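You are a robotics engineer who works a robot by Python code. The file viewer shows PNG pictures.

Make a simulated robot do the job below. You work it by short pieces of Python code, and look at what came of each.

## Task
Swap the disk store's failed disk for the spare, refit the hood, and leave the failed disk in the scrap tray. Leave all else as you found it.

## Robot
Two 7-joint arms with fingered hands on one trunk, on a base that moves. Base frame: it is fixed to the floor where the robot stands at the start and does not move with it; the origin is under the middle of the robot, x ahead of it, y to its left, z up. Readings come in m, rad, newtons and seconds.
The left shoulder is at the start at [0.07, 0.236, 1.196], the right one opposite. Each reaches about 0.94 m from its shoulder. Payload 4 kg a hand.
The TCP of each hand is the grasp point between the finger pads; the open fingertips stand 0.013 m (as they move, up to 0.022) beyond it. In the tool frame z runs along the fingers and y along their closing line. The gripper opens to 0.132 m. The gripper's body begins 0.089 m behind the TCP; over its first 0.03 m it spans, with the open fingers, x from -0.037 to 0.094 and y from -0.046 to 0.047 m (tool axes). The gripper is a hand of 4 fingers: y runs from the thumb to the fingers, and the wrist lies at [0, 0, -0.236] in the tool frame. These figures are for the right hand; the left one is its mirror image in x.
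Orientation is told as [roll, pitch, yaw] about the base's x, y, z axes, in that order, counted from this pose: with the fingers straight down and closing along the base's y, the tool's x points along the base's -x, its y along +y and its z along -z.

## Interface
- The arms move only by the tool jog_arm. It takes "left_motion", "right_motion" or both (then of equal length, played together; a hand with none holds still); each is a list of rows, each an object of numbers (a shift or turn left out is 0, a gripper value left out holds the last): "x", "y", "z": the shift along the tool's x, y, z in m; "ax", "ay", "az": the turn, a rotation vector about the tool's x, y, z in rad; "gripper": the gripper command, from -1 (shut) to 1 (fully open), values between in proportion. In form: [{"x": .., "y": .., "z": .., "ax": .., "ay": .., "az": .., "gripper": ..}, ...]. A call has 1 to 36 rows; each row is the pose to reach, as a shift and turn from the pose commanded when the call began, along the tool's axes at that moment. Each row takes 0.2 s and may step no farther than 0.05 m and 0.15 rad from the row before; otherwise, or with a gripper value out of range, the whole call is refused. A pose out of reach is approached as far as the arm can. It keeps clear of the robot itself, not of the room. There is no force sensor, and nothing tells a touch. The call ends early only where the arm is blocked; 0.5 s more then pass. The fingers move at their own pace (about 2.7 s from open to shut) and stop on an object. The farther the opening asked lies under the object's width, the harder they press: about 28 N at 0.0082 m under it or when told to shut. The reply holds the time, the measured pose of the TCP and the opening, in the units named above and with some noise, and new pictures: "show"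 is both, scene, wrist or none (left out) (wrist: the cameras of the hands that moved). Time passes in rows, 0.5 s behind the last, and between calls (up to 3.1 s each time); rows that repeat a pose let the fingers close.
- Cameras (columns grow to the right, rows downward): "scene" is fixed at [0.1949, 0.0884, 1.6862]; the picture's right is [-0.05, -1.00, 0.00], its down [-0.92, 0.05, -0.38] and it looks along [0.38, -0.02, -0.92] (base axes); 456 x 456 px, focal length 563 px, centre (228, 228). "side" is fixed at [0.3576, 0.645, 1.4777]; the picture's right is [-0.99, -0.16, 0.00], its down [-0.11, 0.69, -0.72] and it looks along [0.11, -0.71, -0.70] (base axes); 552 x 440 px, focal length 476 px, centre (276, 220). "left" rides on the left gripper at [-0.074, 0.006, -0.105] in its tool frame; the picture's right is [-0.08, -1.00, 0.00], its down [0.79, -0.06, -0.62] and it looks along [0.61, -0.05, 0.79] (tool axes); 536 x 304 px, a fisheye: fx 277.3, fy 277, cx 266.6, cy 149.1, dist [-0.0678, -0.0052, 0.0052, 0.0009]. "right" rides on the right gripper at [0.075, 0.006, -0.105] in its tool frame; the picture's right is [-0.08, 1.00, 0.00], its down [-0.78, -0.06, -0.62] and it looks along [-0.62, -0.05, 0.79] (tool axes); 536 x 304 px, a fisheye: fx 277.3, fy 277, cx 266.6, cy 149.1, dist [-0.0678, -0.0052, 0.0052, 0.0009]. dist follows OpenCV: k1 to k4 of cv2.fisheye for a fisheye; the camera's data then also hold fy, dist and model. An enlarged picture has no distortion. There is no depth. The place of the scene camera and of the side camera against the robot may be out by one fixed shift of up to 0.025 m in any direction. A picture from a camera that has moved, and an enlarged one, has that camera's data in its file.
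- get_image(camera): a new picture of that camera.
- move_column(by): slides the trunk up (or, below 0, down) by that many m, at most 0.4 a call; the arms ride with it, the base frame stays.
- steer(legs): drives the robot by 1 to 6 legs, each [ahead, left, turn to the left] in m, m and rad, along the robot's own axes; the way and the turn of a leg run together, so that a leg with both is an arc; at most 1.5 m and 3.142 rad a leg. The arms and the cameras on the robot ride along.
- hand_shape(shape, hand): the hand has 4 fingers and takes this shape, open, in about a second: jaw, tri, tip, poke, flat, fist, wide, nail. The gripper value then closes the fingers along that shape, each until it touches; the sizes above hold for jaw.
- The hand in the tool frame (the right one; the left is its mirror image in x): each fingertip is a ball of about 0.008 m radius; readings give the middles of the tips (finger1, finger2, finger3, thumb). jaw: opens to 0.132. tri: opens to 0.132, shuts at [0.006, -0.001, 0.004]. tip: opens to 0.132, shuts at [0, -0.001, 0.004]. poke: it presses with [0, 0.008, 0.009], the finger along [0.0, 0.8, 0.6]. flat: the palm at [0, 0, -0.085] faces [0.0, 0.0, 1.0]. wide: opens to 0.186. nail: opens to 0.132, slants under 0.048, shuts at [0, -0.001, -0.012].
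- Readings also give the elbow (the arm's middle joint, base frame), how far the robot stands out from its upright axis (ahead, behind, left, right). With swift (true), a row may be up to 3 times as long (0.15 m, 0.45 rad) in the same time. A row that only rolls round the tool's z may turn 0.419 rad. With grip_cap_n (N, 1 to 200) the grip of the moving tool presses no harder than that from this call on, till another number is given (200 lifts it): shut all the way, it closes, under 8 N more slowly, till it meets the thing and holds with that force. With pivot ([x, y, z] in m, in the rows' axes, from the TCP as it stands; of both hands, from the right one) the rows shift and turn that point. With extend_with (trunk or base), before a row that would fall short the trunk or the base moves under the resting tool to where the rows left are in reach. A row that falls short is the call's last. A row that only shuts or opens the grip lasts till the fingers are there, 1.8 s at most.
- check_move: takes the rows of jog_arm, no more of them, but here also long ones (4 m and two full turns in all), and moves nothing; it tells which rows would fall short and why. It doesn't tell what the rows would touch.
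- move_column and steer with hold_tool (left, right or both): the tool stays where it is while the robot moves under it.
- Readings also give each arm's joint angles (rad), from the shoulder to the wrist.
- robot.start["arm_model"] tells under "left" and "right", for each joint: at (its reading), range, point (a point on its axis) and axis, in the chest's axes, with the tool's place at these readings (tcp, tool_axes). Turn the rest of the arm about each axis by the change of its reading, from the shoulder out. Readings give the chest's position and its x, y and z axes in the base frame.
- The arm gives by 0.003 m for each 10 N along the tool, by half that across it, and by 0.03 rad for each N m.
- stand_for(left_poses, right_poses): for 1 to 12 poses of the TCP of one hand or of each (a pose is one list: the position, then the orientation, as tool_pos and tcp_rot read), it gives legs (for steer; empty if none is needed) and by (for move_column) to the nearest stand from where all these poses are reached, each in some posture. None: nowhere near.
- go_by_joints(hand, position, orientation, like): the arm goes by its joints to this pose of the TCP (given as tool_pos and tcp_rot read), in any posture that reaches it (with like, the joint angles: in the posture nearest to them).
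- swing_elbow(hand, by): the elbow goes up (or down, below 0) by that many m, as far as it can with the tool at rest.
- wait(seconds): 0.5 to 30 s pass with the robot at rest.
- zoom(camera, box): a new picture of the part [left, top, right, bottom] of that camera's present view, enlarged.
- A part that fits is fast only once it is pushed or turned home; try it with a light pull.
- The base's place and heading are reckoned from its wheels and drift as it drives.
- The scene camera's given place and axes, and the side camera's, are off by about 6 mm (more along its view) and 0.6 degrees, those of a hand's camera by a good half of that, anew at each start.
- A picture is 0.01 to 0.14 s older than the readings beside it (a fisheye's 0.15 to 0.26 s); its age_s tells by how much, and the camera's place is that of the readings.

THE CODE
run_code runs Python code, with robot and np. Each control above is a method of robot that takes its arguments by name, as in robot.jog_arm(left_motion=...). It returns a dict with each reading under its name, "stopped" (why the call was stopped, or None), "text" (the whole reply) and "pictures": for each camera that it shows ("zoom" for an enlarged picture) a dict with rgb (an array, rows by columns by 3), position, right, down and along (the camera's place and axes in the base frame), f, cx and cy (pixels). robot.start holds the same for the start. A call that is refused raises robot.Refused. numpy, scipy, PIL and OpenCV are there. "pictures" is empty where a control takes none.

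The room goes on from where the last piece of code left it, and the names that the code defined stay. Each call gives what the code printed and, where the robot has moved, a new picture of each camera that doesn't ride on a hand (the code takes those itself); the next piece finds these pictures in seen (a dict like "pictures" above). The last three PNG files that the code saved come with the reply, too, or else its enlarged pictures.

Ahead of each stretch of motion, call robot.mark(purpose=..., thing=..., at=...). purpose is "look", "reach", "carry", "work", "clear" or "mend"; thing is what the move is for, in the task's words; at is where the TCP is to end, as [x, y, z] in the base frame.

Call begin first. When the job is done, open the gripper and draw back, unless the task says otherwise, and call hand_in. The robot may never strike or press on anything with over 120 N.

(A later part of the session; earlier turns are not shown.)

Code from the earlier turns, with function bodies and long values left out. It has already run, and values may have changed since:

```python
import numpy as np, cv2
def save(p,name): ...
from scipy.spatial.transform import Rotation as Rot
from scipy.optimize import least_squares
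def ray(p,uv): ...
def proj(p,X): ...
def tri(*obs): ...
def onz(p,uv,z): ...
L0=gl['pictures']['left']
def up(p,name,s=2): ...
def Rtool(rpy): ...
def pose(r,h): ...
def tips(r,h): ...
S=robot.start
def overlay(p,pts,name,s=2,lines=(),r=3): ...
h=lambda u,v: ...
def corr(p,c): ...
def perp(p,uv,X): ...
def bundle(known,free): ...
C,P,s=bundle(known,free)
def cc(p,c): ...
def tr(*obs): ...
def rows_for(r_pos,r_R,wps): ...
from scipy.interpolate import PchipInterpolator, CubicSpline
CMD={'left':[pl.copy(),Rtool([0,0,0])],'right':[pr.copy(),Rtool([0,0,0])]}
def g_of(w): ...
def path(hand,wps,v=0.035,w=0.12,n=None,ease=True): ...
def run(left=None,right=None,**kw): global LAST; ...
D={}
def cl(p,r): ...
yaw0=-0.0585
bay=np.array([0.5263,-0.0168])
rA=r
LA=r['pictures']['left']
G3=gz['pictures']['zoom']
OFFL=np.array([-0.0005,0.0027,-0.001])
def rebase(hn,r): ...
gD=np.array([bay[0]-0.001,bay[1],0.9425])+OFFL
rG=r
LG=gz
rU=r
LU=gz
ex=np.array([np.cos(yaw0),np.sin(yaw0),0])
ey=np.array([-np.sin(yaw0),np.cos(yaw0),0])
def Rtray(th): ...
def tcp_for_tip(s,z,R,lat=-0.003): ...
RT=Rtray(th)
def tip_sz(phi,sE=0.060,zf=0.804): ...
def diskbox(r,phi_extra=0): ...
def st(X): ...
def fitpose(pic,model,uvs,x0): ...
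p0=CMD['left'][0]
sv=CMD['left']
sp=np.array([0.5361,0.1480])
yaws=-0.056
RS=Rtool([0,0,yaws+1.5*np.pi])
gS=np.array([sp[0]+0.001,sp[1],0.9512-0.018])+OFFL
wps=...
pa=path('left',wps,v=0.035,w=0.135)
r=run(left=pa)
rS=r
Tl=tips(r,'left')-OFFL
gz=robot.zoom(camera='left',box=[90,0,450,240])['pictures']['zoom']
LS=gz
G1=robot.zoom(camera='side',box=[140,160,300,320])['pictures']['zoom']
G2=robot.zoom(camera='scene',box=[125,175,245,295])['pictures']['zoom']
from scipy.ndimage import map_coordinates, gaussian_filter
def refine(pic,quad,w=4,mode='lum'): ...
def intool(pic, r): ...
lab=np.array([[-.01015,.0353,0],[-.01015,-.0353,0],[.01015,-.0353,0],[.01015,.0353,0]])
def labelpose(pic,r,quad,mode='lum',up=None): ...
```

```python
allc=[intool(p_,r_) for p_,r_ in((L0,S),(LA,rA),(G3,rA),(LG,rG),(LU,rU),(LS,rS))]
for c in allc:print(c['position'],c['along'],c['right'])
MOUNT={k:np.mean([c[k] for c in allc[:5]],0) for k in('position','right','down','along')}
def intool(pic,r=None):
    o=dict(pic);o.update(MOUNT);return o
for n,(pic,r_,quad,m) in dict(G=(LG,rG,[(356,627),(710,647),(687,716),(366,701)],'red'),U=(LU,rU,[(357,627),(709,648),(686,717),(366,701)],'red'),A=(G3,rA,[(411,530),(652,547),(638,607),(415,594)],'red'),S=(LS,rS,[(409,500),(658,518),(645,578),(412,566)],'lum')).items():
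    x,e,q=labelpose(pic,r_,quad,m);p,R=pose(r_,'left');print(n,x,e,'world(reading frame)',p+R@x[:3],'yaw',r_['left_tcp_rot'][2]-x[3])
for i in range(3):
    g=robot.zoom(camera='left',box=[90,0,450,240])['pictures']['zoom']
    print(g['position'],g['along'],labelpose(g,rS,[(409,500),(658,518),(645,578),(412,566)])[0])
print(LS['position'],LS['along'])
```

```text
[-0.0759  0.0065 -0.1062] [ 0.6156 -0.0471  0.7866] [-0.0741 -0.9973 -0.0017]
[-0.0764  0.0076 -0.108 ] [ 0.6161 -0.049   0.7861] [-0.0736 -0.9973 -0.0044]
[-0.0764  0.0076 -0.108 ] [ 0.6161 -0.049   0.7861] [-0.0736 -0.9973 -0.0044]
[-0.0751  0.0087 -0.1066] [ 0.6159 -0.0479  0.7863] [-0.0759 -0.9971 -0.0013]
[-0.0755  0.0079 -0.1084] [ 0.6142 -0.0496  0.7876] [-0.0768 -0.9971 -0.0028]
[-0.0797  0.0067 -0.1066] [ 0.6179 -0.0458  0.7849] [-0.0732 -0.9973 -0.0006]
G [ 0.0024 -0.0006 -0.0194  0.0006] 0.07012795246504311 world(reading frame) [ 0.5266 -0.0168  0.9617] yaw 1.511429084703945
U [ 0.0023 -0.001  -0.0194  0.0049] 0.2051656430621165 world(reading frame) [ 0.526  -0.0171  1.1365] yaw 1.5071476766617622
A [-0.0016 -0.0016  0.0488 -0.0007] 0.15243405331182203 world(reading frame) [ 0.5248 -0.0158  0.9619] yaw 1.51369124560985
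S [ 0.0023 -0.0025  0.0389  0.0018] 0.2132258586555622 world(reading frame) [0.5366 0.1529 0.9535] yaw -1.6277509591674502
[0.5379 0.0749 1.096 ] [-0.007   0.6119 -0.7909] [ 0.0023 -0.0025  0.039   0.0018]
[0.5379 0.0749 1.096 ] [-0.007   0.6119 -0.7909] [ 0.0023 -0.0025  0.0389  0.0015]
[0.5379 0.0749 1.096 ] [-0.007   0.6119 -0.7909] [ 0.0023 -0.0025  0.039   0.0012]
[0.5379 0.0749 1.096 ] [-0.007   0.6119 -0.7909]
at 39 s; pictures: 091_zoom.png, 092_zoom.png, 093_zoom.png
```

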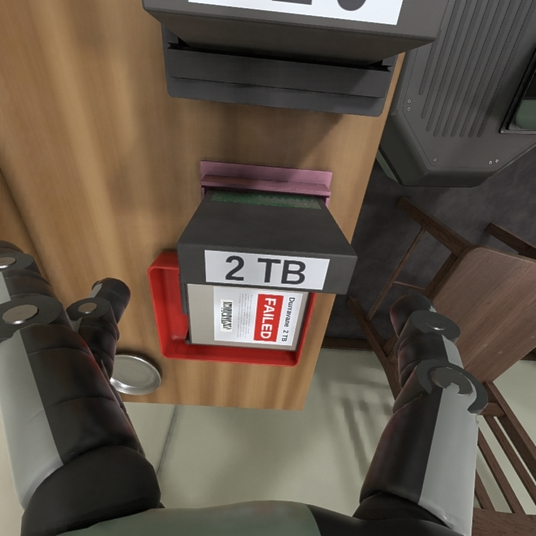

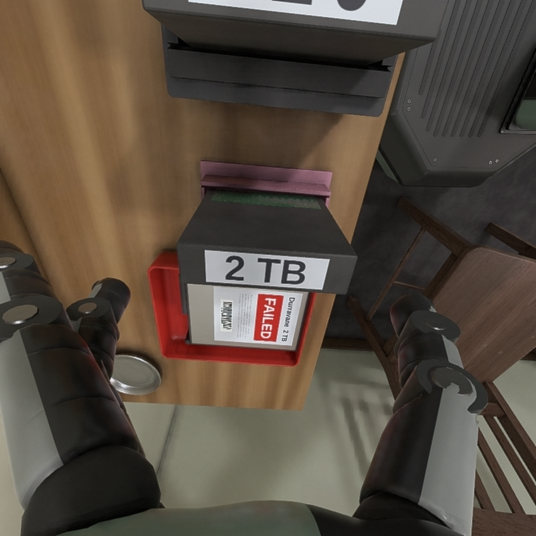

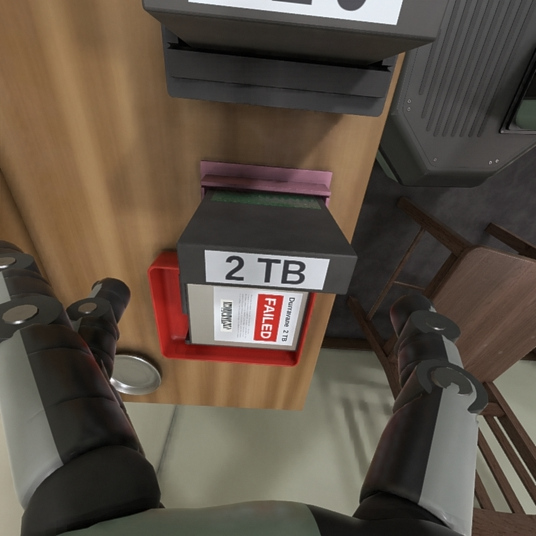

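```python
CMD['left'][0]=np.array(rS['left_tool_pos'])-np.array([0.0005,0,0])
gS=np.array([0.5372,0.1507,0.9335])
pa=path('left',[(gS,RS)],v=0.025)
pa[-2][2]=g_of(0.120)
pa.append([gS,RS,None])
pa.append([gS,RS,g_of(0.085)])
r=run(left=pa);rSG=r
print(r['left_fingertips'])
LSG=robot.zoom(camera='left',box=[90,0,450,240])['pictures']['zoom'];up(LSG,'a.png')
try:print(labelpose(LSG,r,[(355,627),(709,648),(684,717),(365,701)]))
except Exception as e:print(e)
G1=robot.zoom(camera='side',box=[140,170,300,330])['pictures']['zoom'];up(G1,'b.png')
G2=robot.zoom(camera='scene',box=[125,175,245,295])['pictures']['zoom'];up(G2,'c.png')
```

```text
left pos [0.5368 0.151  0.9342] err [-0.0004  0.0003  0.0007] rot [0.008, -0.005, -1.629] roterr [-0.0054 -0.0077 -0.0022] gap 0.0959 q [2.068, 0.48, -2.103, 1.782, -1.189, 0.361, 2.77]
rows 7 stopped None clock 41.7 chest [0.005, 0.0, 1.189] base [0.0003, 0.0021, -0.0]
[[-0.0224, 0.0933, -0.0045], [-0.0001, 0.055, 0.0056], [0.0229, 0.0923, -0.0034], [0.0004, -0.0578, 0.0036]]
(array([ 0.0011, -0.0005, -0.0191, -0.0007]), np.float64(0.13166059671340236), array([[353.4081, 619.7278],
       [709.5318, 642.1278],
       [683.7177, 713.3766],
       [363.2058, 695.5473]]))
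at 42 s; pictures: scene, side, a.png, b.png, c.png
```

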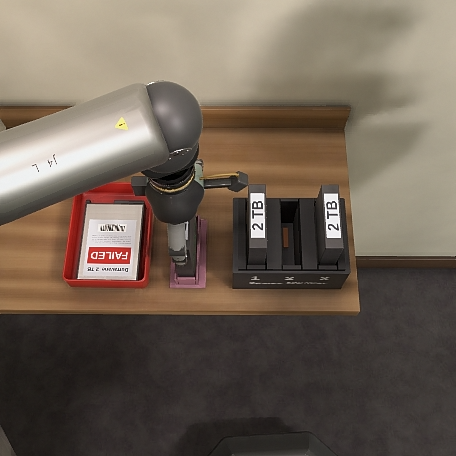

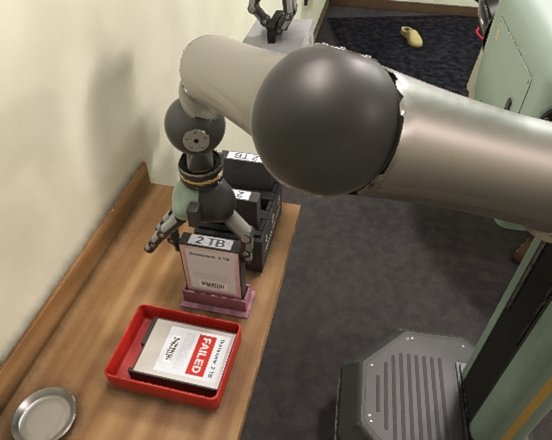

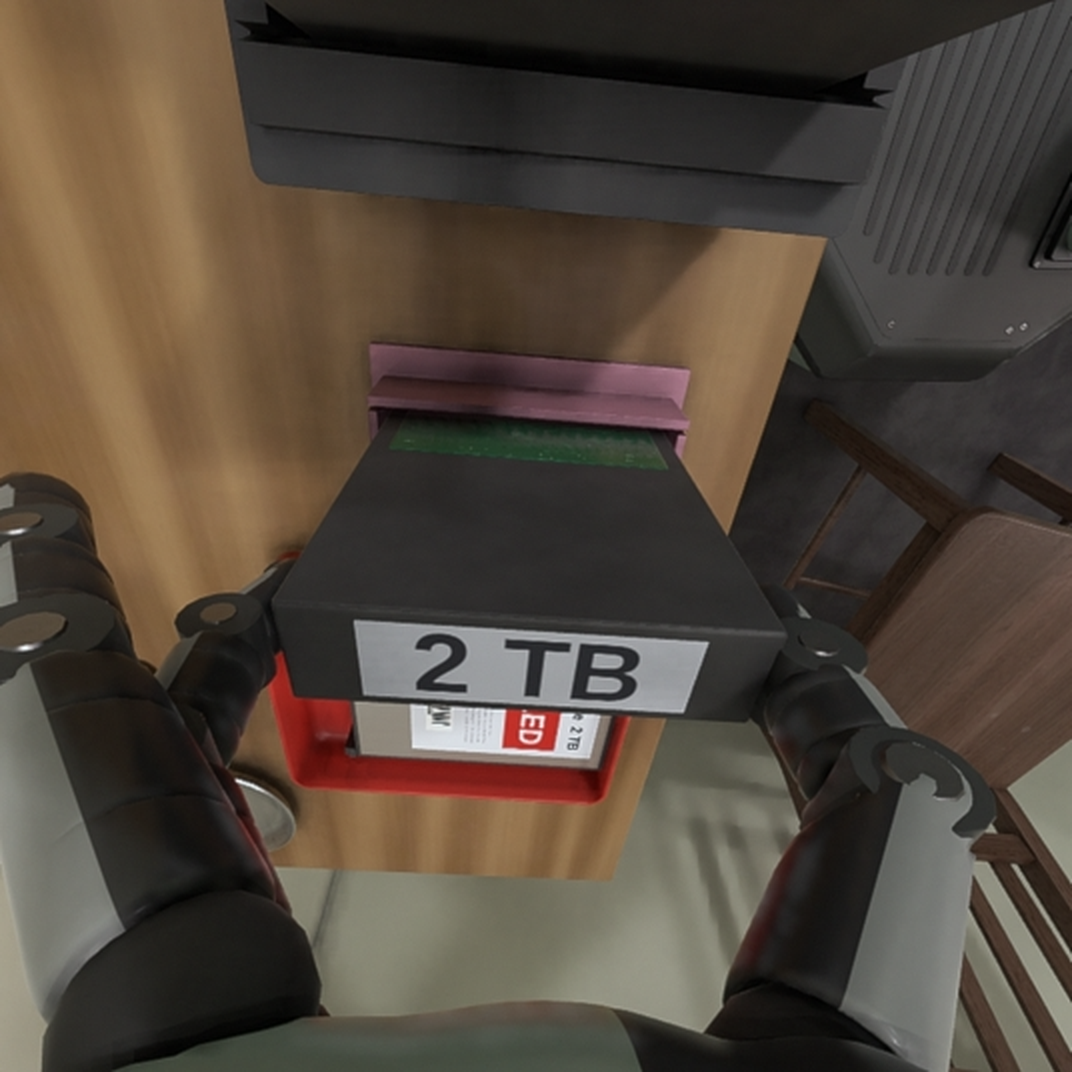

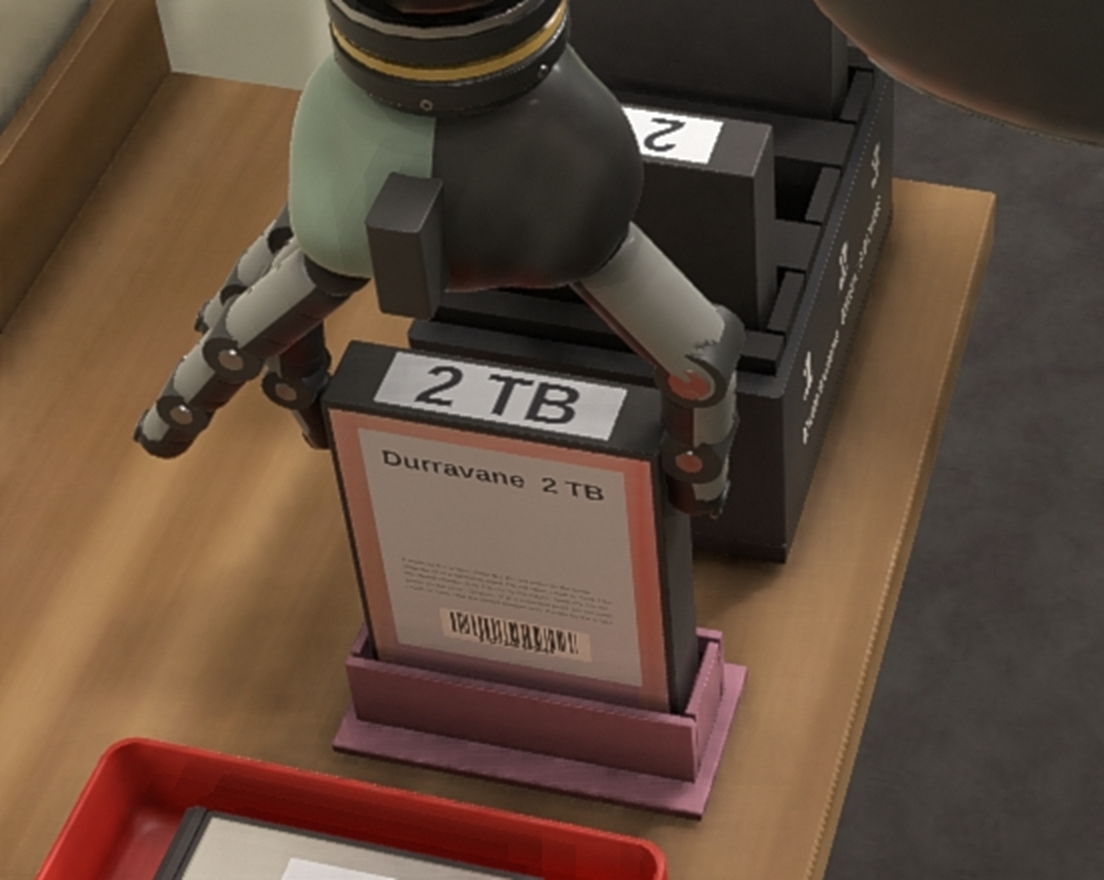

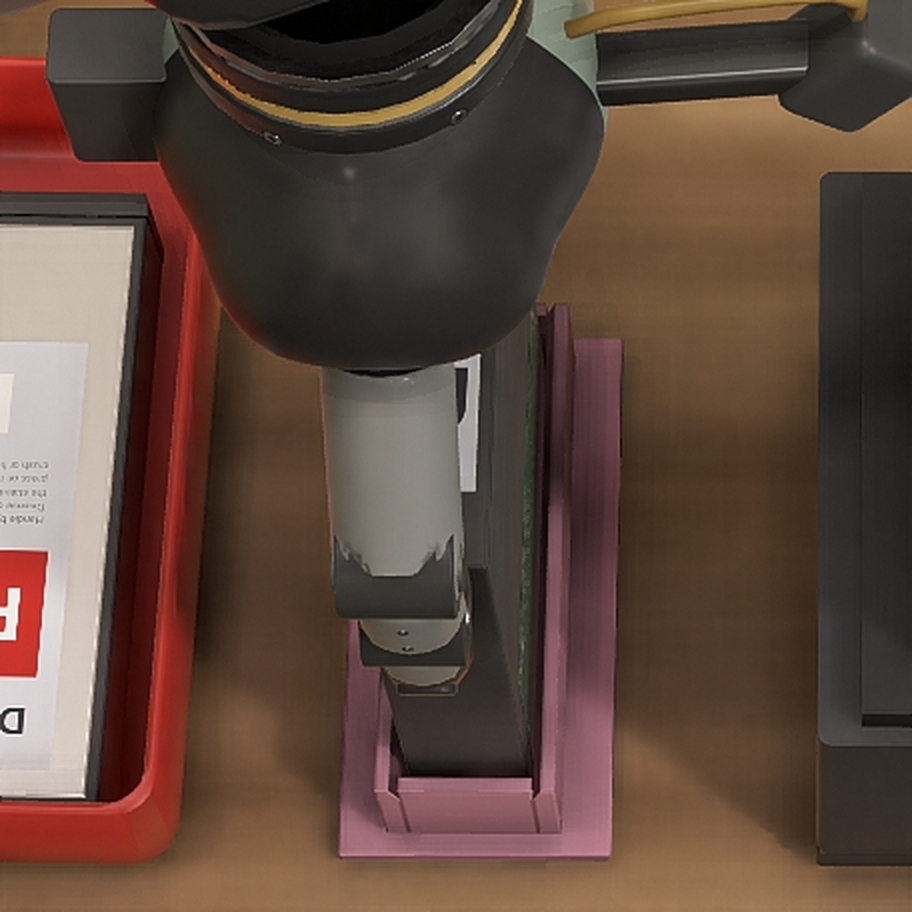

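```python
def rows_for(r_pos,r_R,wps):
    out=[];prev=np.zeros(3)
    for w in wps:
        p,R=w[0],w[1]
        d=r_R.T@(np.array(p)-r_pos);a=Rot.from_matrix(r_R.T@R).as_rotvec();n=np.linalg.norm(a)
        if n>2:
            b=a*(n-2*np.pi)/n
            if np.linalg.norm(b-prev)<np.linalg.norm(a-prev):a=b
        prev=a
        row=dict(x=float(d[0]),y=float(d[1]),z=float(d[2]),ax=float(a[0]),ay=float(a[1]),az=float(a[2]))
        if len(w)>2 and w[2] is not None:row['gripper']=float(w[2])
        out.append(row)
    return out
y0=yaws+1.5*np.pi;y1=yaw0+np.pi/2
bx,by=0.5255,-0.0148
k=np.arange(1,35)
zz=PchipInterpolator([0,1,2,4,8,14,27,29,31,33,34],[gS[2],gS[2]+0.005,gS[2]+0.018,gS[2]+0.06,1.075,1.115,1.115,1.10,1.068,1.042,1.037])(k)
ff=PchipInterpolator([0,5,10,14,20,26,28,34],[0,0,0.04,0.2,0.62,0.97,1,1])(k)
u=np.clip((k-3)/25,0,1);a_=0.1;vm=1/(1-a_)
u=np.where(u<a_,vm*u**2/(2*a_),np.where(u>1-a_,1-vm*(1-u)**2/(2*a_),vm*(u-a_/2)))
pa=[[np.array([gS[0]+(bx-gS[0])*f,gS[1]+(by-gS[1])*f,z]),Rtool([0,0,y0+(y1-y0)*uu]),None] for f,z,uu in zip(ff,zz,u)]
for (p_,R_,_),uu in zip(pa,u):
    cs=np.array([p_-OFFL+R_@np.array([a,b,0.129]) for a in(-.013,.013) for b in(-.051,.051)]);print(p_,round(uu*180),cs[:,2].min().round(3),cs[:,1].min().round(3),cs[:,1].max().round(3))
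print(robot.check_move(left_motion=rows_for(*CMD['left'],pa))['text'])
```

```text
[0.5372 0.1507 0.9385] 0 0.81 0.132 0.164
[0.5372 0.1507 0.9515] 0 0.824 0.132 0.164
[0.5372 0.1507 0.9712] 0 0.843 0.132 0.164
[0.5372 0.1507 0.9935] 2 0.866 0.131 0.165
[0.5372 0.1507 1.0159] 6 0.888 0.127 0.169
[0.5372 0.1504 1.0394] 14 0.911 0.12 0.175
[0.5371 0.1495 1.0603] 22 0.932 0.113 0.18
[0.537 0.148 1.075] 30 0.947 0.107 0.184
[0.5369 0.1462 1.0852] 38 0.957 0.1 0.187
[0.5367 0.1441 1.0946] 46 0.967 0.094 0.188
[0.5365 0.1402 1.1028] 54 0.975 0.088 0.187
[0.536  0.1338 1.1093] 62 0.981 0.079 0.183
[0.5355 0.126  1.1135] 70 0.985 0.071 0.176
[0.5349 0.1176 1.115 ] 78 0.987 0.063 0.167
[0.5342 0.1082 1.115 ] 86 0.987 0.054 0.157
[0.5334 0.0969 1.115 ] 94 0.987 0.042 0.146
[0.5325 0.0845 1.115 ] 102 0.987 0.029 0.134
[0.5316 0.0718 1.115 ] 110 0.987 0.017 0.121
[0.5307 0.0594 1.115 ] 118 0.987 0.006 0.107
[0.5299 0.0481 1.115 ] 126 0.987 -0.002 0.093
[0.5292 0.037  1.115 ] 134 0.987 -0.01 0.078
[0.5283 0.0253 1.115 ] 142 0.987 -0.017 0.062
[0.5275 0.0139 1.115 ] 150 0.987 -0.023 0.046
[0.5268 0.0037 1.115 ] 158 0.987 -0.028 0.03
[ 0.5262 -0.0045  1.115 ] 166 0.987 -0.029 0.015
[ 0.5259 -0.0098  1.115 ] 174 0.987 -0.028 0.003
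[ 0.5256 -0.0132  1.115 ] 178 0.987 -0.03 -0.001
[ 0.5255 -0.0148  1.1101] 180 0.982 -0.033 -0.002
[ 0.5255 -0.0148  1.1   ] 180 0.972 -0.033 -0.002
[ 0.5255 -0.0148  1.085 ] 180 0.957 -0.033 -0.002
[ 0.5255 -0.0148  1.068 ] 180 0.94 -0.033 -0.002
[ 0.5255 -0.0148  1.0531] 180 0.925 -0.033 -0.002
[ 0.5255 -0.0148  1.042 ] 180 0.914 -0.033 -0.002
[ 0.5255 -0.0148  1.037 ] 180 0.909 -0.033 -0.002
every row is in reach
left fingertips at the last pose, as now bent (base frame): [[0.434, 0.014, 1.04], [0.469, -0.011, 1.03], [0.431, -0.032, 1.04], [0.581, -0.018, 1.033]]
at 42 s; pictures: scene, side
```

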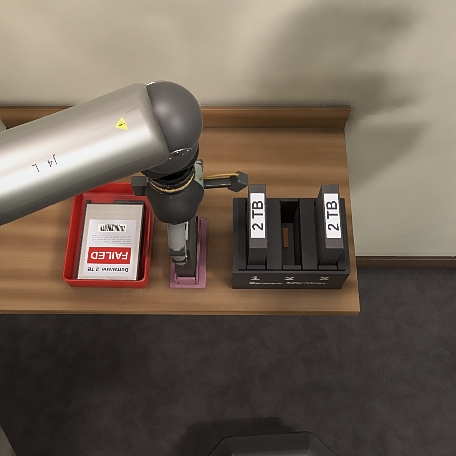

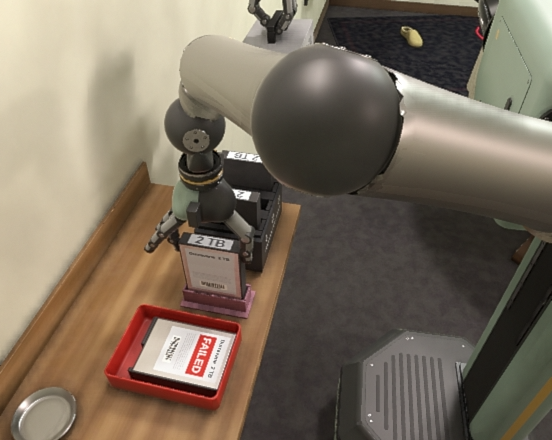

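```python
robot.mark(purpose='carry',thing='spare disk',at=list(gD))
r=run(left=pa);rI=r
print(r['left_fingertips'])
LI=robot.zoom(camera='left',box=[90,0,450,240])['pictures']['zoom'];up(LI,'a.png')
print(labelpose(LI,r,[(354,620),(709,642),(684,713),(363,696)])[:2])
def boxlines(c,zs,w=0.0508,t=0.013):
    L=[]
    for z in zs:
        q=[np.r_[c,z]+a*w*ex+b*t*ey for a,b in((1,1),(1,-1),(-1,-1),(-1,1),(1,1))];L.append(q)
    return L
I1=robot.zoom(camera='side',box=[190,100,300,240])['pictures']['zoom'];overlay(cc(I1,'side'),[],'b.png',lines=boxlines(bay,[0.909,1.056]))
I2=robot.zoom(camera='scene',box=[255,210,335,290])['pictures']['zoom'];overlay(cc(I2,'scene'),[q for l in boxlines(bay,[0.909,0.96,1.056]) for q in l],'c.png')
```

```text
left pos [ 0.5229 -0.0146  1.0373] err [-0.0026  0.0002  0.0003] rot [-0.002, 0.002, 1.518] roterr [-0.0021 -0.0019  0.0057] gap 0.0995 q [2.426, -0.016, -2.272, 1.618, -0.81, 0.817, 0.024]
rows 34 stopped None clock 48.9 chest [0.0059, -0.0011, 1.1896] base [0.0003, 0.0021, -0.0]
[[-0.0231, 0.0827, 0.0026], [-0.0006, 0.0536, 0.0059], [0.0233, 0.0792, 0.0032], [0.0003, -0.0575, 0.0041]]
(array([ 0.001 , -0.0012, -0.0188,  0.0107]), np.float64(0.43481020791182345))
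at 49 s; pictures: scene, side, a.png, b.png, c.png
```

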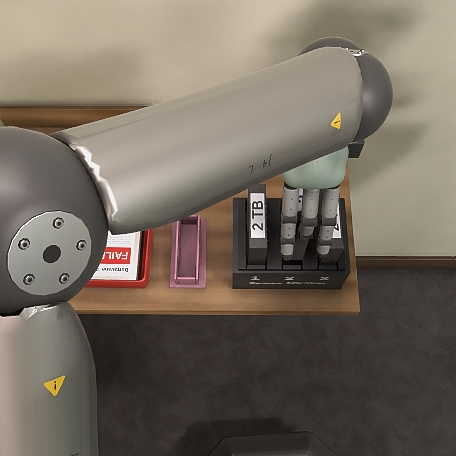

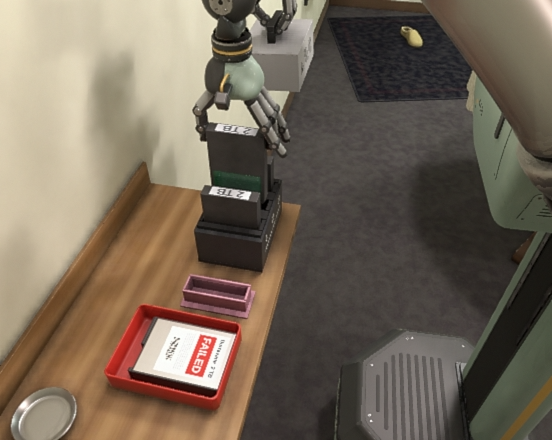

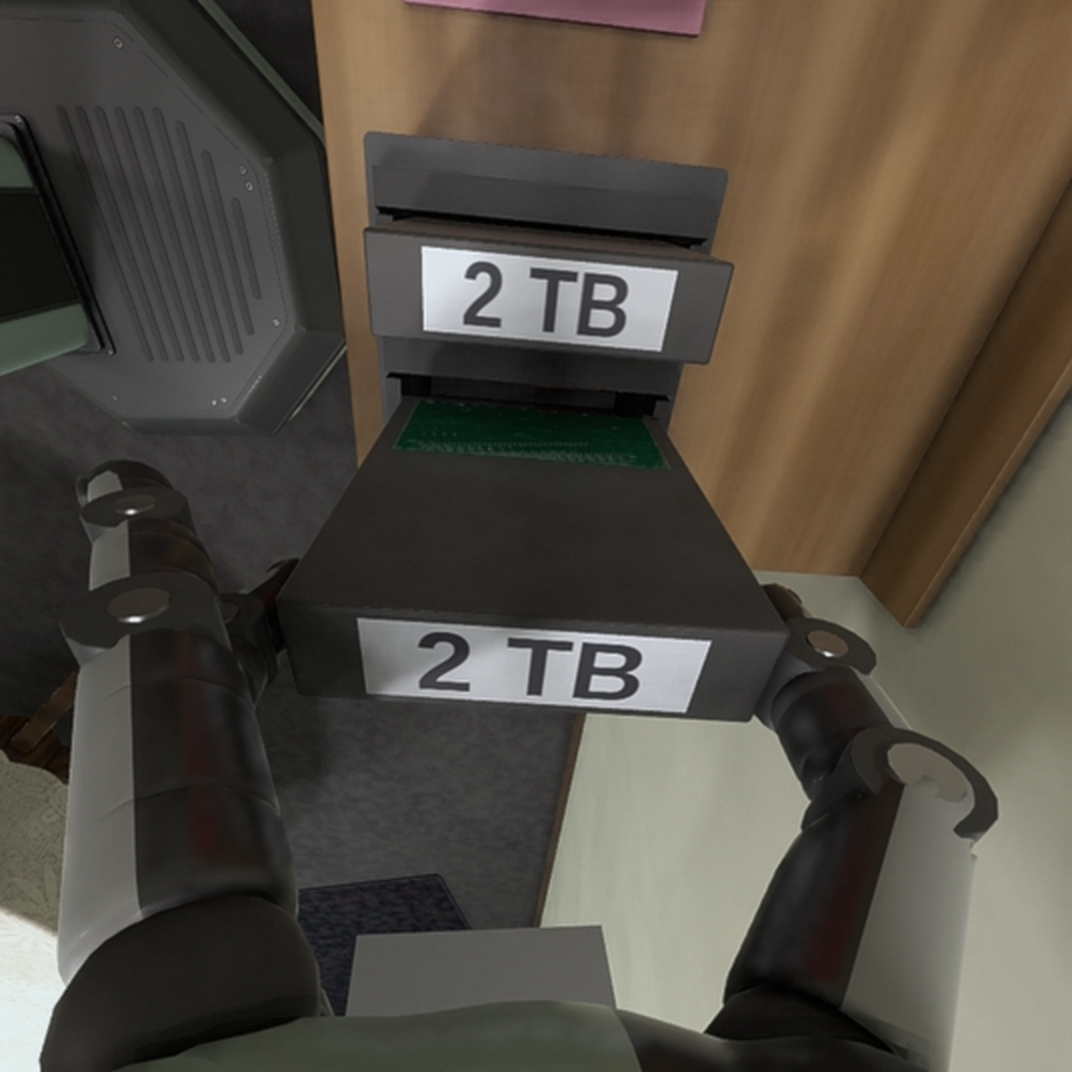

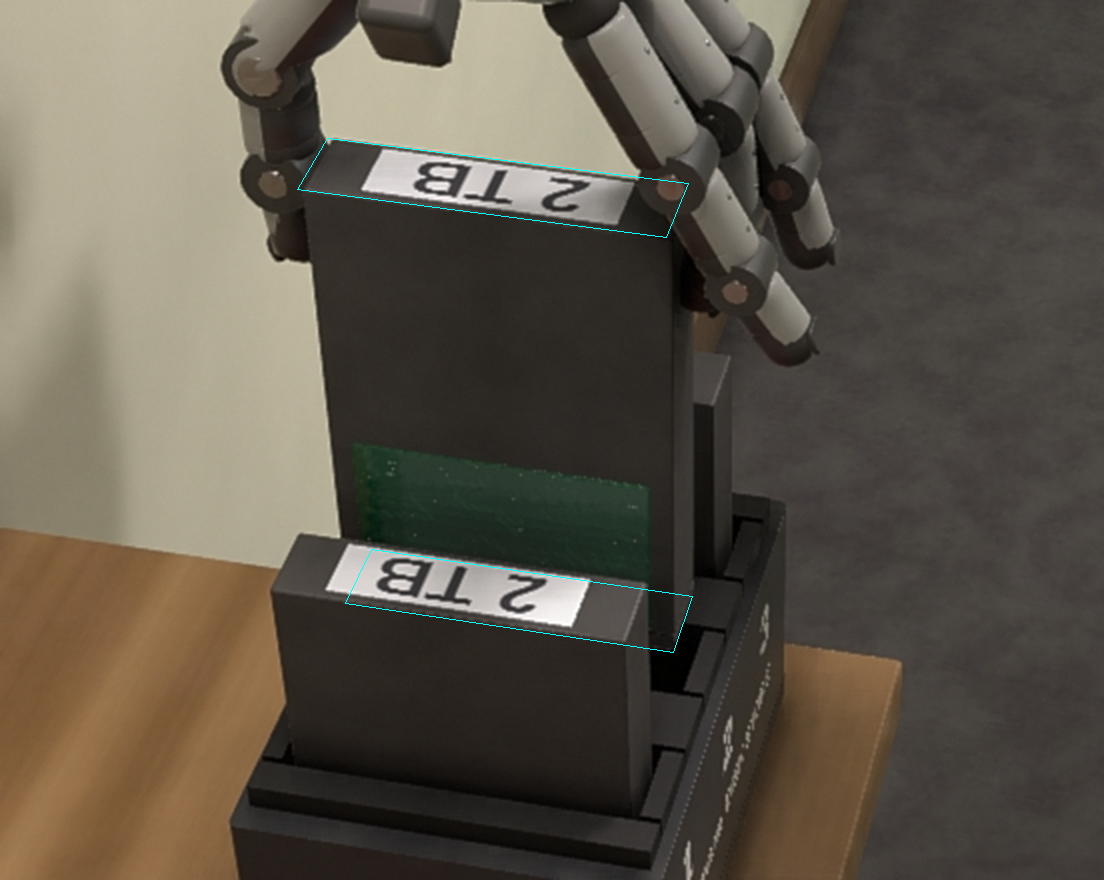

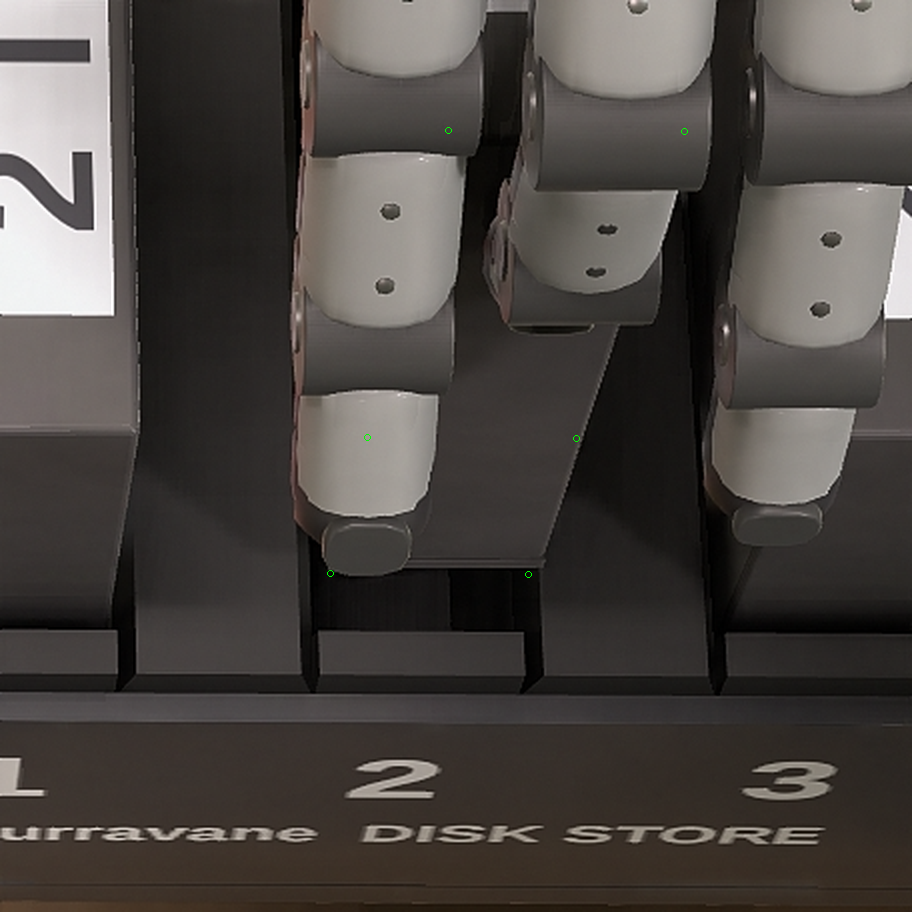

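```python
def sf(X):X=np.array(X)-np.r_[bay,0];return np.array([X@ex,X@ey,X[2]])
def camworld(pic,r):
    p,R=pose(r,'left');o=dict(pic)
    o['position']=p+R@MOUNT['position']
    for k in('right','down','along'):o[k]=R@MOUNT[k]
    return o
i2=cc(I2,'scene');i1=cc(I1,'side')
print('scene: disk NR bottom',sf(onz(i2,h(542,568),0.909)),'end piece',sf(onz(i2,h(319,631),0.895)),sf(onz(i2,h(523,632),0.895)),'d1NR',sf(onz(i2,h(138,432),0.9605)))
print('tri NR bottom',sf(tr(('scene',I2,h(542,568)),('side',I1,h(693,593)))[0]))
print('side top',[sf(onz(i1,h(*uv),1.0555)) for uv in((304,191),(332,140))])
cw=camworld(LI,rI)
q=refine(LI,np.array([(422,246),(679,270),(661,352),(424,330)])/2);lc=np.array([sf(onz(cw,x,0.9615)) for x in q]);print('d1 label',lc,lc.mean(0))
print('mouth',[sf(onz(cw,h(*uv),0.895)) for uv in((387,373),(671,396))])
print('disk bottom',[sf(onz(cw,h(*uv),0.909)) for uv in((402,397),(657,416))])
q=refine(LI,np.array([(358,618),(713,641),(686,713),(367,694)])/2);lc=np.array([sf(onz(cw,x,1.0561)) for x in q]);print('spare label',lc,lc.mean(0))
a=robot.zoom(camera='left',box=[185,45,345,135])['pictures']['zoom'];LI2=a
im=np.clip((a['rgb']/255.)**0.6*255,0,255).astype(np.uint8);up(dict(rgb=im),'a.png')
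a=robot.zoom(camera='side',box=[240,165,285,225])['pictures']['zoom'];I3=a
im=np.clip((a['rgb']/255.)**0.6*255,0,255).astype(np.uint8);up(dict(rgb=im),'b.png')
```

```text
scene: disk NR bottom [-0.0498 -0.0149  0.909 ] end piece [-0.0539  0.0134  0.895 ] [-0.0539 -0.0138  0.895 ] d1NR [-0.0504  0.0414  0.9605]
tri NR bottom [-0.0502 -0.0148  0.9091]
side top [array([0.0493, 0.0124, 1.0555]), array([ 0.0497, -0.0132,  1.0555])]
d1 label [[-0.0362  0.0656  0.9615]
 [ 0.0337  0.0656  0.9615]
 [ 0.0336  0.0456  0.9615]
 [-0.036   0.0456  0.9615]] [-0.0012  0.0556  0.9615]
mouth [array([-0.0602,  0.0169,  0.895 ]), array([0.0585, 0.0173, 0.895 ])]
disk bottom [array([-0.0522,  0.0119,  0.909 ]), array([0.0508, 0.0127, 0.909 ])]
spare label [[-0.0377  0.0114  1.0561]
 [ 0.0329  0.0111  1.0561]
 [ 0.0331 -0.0094  1.0561]
 [-0.0375 -0.0088  1.0561]] [-0.0023  0.0011  1.0561]
at 49 s; pictures: a.png, b.png
```

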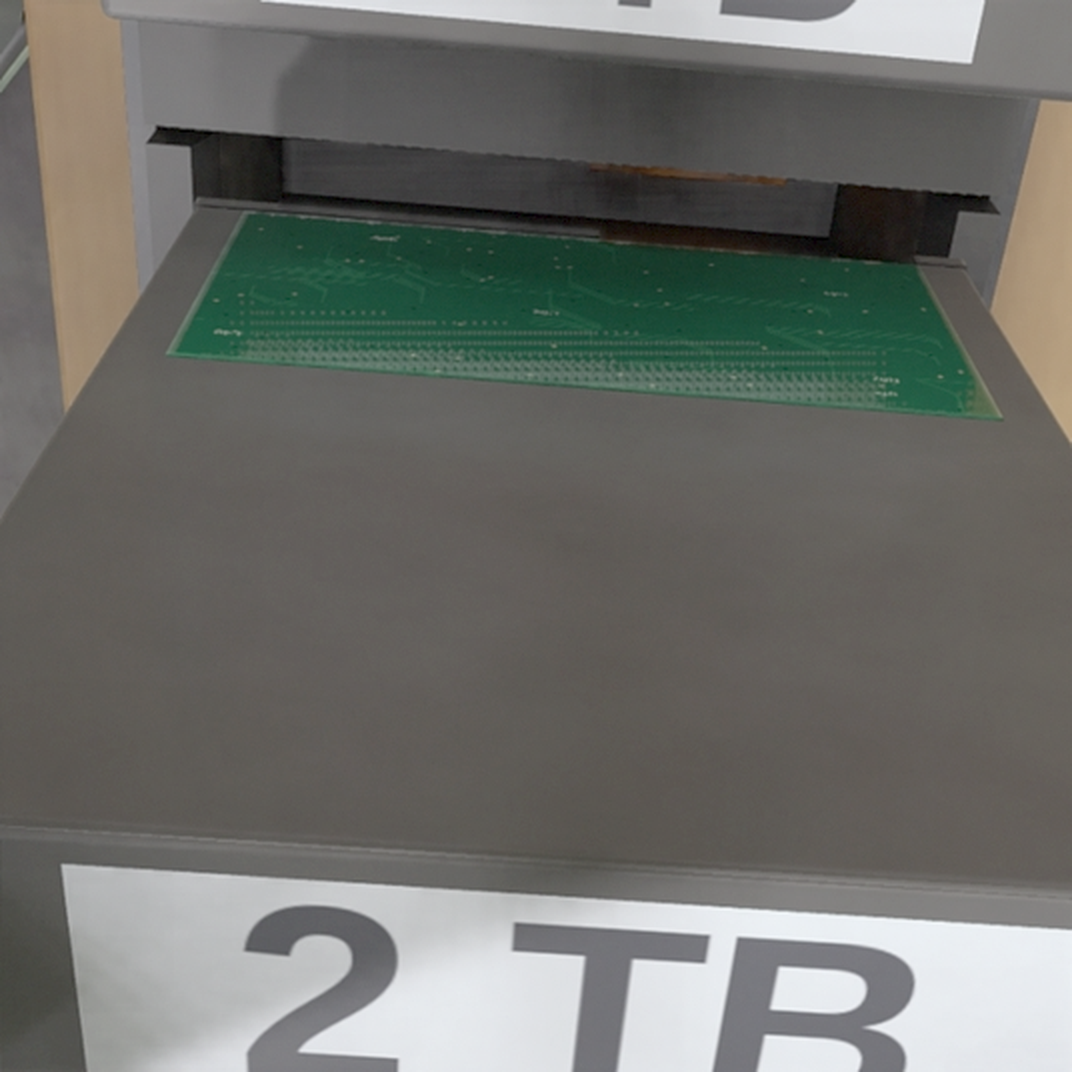

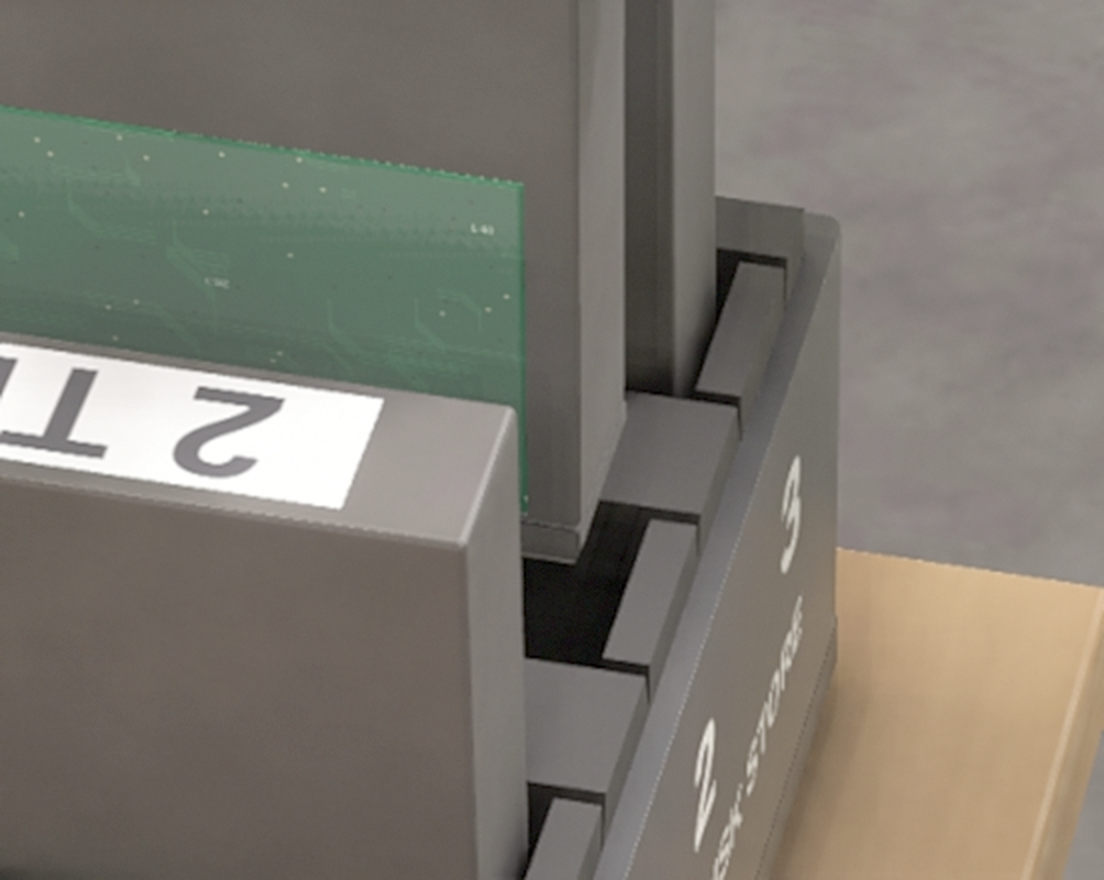

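```python
robot.mark(purpose='work',thing='spare disk',at=list(gD))
p0,R0c=CMD['left']
RI=Rot.from_rotvec([0.010,0.008,-0.002]).as_matrix()@R0c
pI=p0+np.array([0.0009,0.0006,0])
pa=[[np.r_[pI[:2],z],RI,None] for z in(1.034,1.029,1.023,1.016,1.009)]
r=run(left=pa)
LI=robot.zoom(camera='left',box=[90,0,450,240])['pictures']['zoom'];up(LI,'a.png')
print(labelpose(LI,r,[(358,618),(713,641),(686,713),(367,694)])[:2])
a=robot.zoom(camera='side',box=[240,165,285,225])['pictures']['zoom']
im=np.clip((a['rgb']/255.)**0.6*255,0,255).astype(np.uint8);up(dict(rgb=im),'b.png')
I2=robot.zoom(camera='scene',box=[255,210,335,290])['pictures']['zoom'];up(I2,'c.png')
```

```text
left pos [ 0.5252 -0.0136  1.0087] err [-0.0012  0.0006 -0.0003] rot [0.006, -0.008, 1.51] roterr [-0.0017 -0.0025 -0.0003] gap 0.0995 q [2.372, -0.028, -2.288, 1.62, -0.799, 0.77, 0.021]
rows 5 stopped None clock 50.3 chest [0.0059, -0.0011, 1.1896] base [0.0003, 0.0021, -0.0]
(array([ 0.0009, -0.0011, -0.0187,  0.0038]), np.float64(0.2314392194060133))
at 50 s; pictures: scene, side, a.png, b.png, c.png
```

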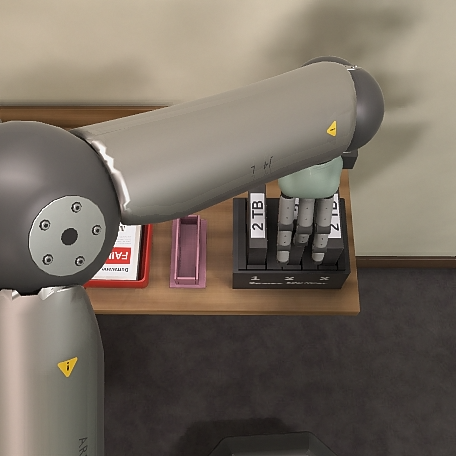

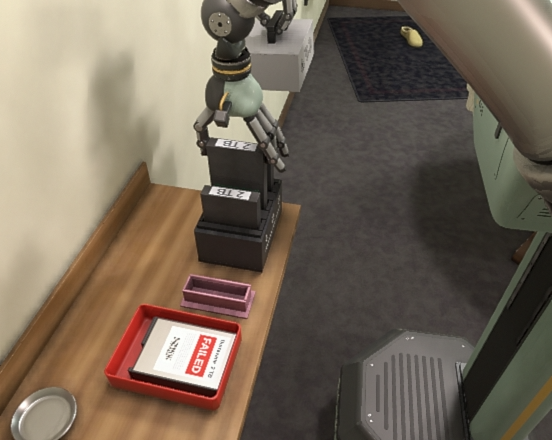

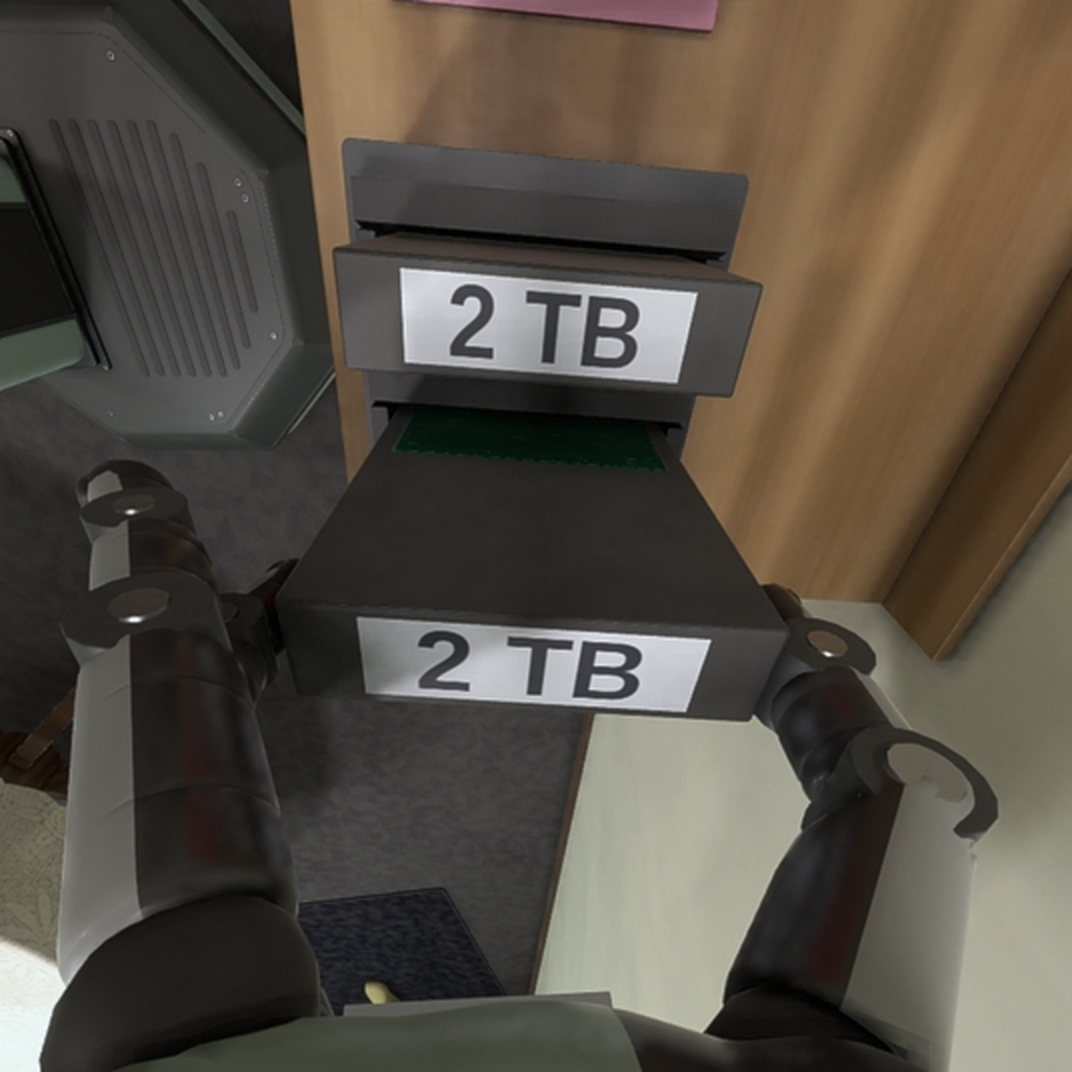

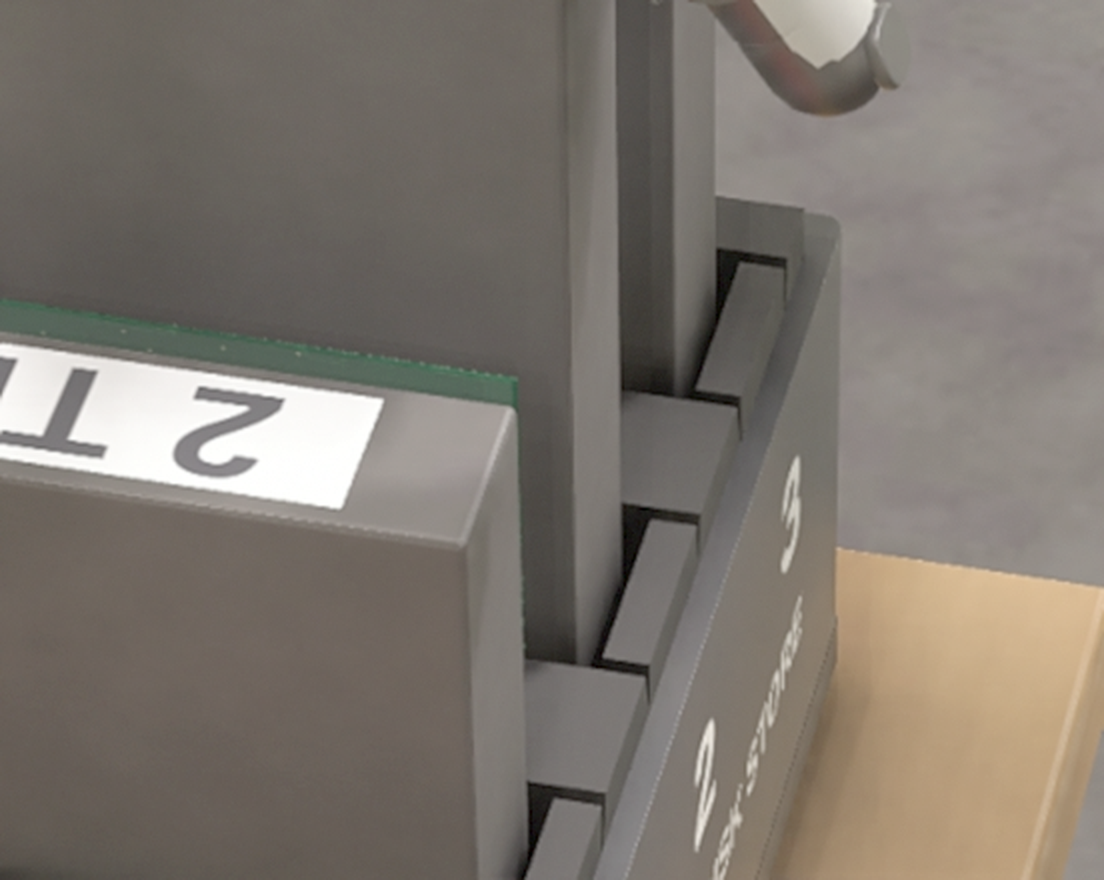

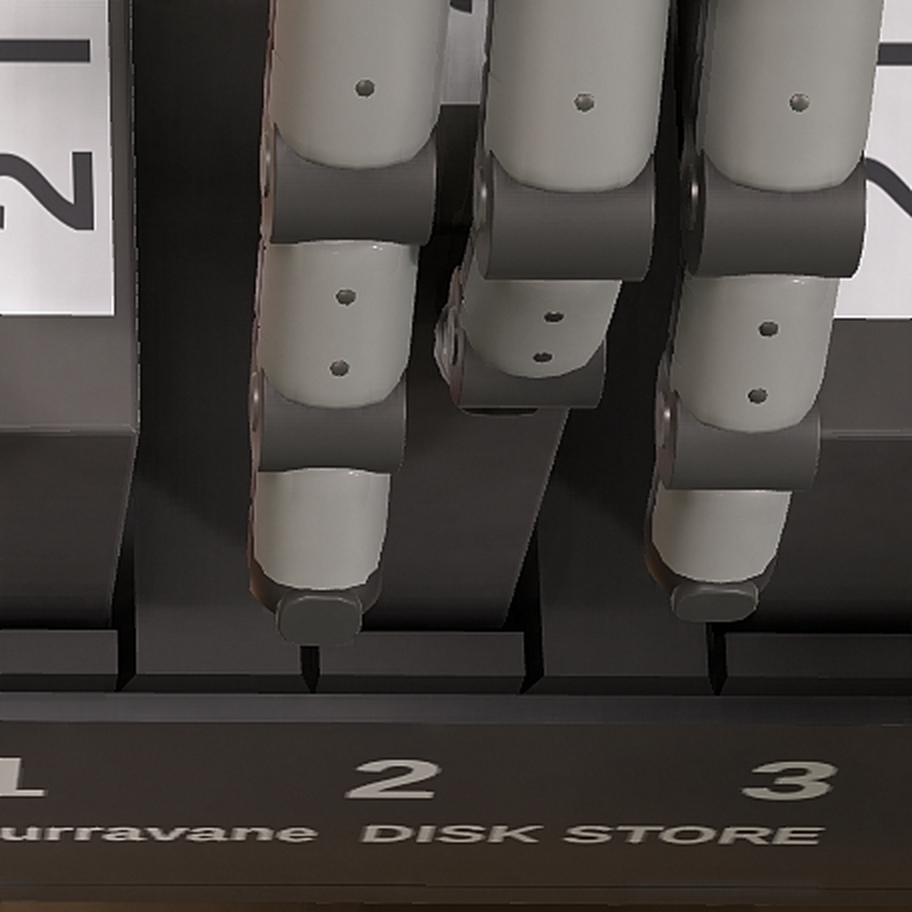

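```python
pI2=pI+np.array([0,-0.001,0])
RI2=Rot.from_rotvec([-0.003,-0.002,0]).as_matrix()@RI
pa=[[np.r_[pI2[:2],z],RI2,None] for z in(1.002,0.990,0.976,0.963,0.954,0.948,0.944,0.940,0.937)]
r=run(left=pa);rP=r
LI=robot.zoom(camera='left',box=[90,0,450,240])['pictures']['zoom'];up(LI,'a.png')
x=labelpose(LI,r,[(358,618),(713,641),(686,713),(367,694)]);print(x[:2]);p,R=pose(r,'left');print(p+R@x[0][:3])
G1=robot.zoom(camera='side',box=[180,110,310,220])['pictures']['zoom'];overlay(cc(G1,'side'),[D[k] for k in D if k[0] in 'dl'],'b.png')
```

```text
left pos [ 0.525  -0.0158  0.9415] err [-0.0014 -0.0006  0.0045] rot [0.004, -0.001, 1.511] roterr [-0.0058 -0.0021  0.0007] gap 0.0994 q [2.218, -0.024, -2.278, 1.625, -0.817, 0.613, 0.019]
rows 9 stopped None clock 52.4 chest [0.0054, -0.0018, 1.1899] base [0.0003, 0.0021, -0.0]
(array([ 0.0012, -0.0012, -0.0193,  0.0007]), np.float64(0.15317320436017212))
[ 0.5262 -0.0171  0.9607]
at 52 s; pictures: scene, side, a.png, b.png
```

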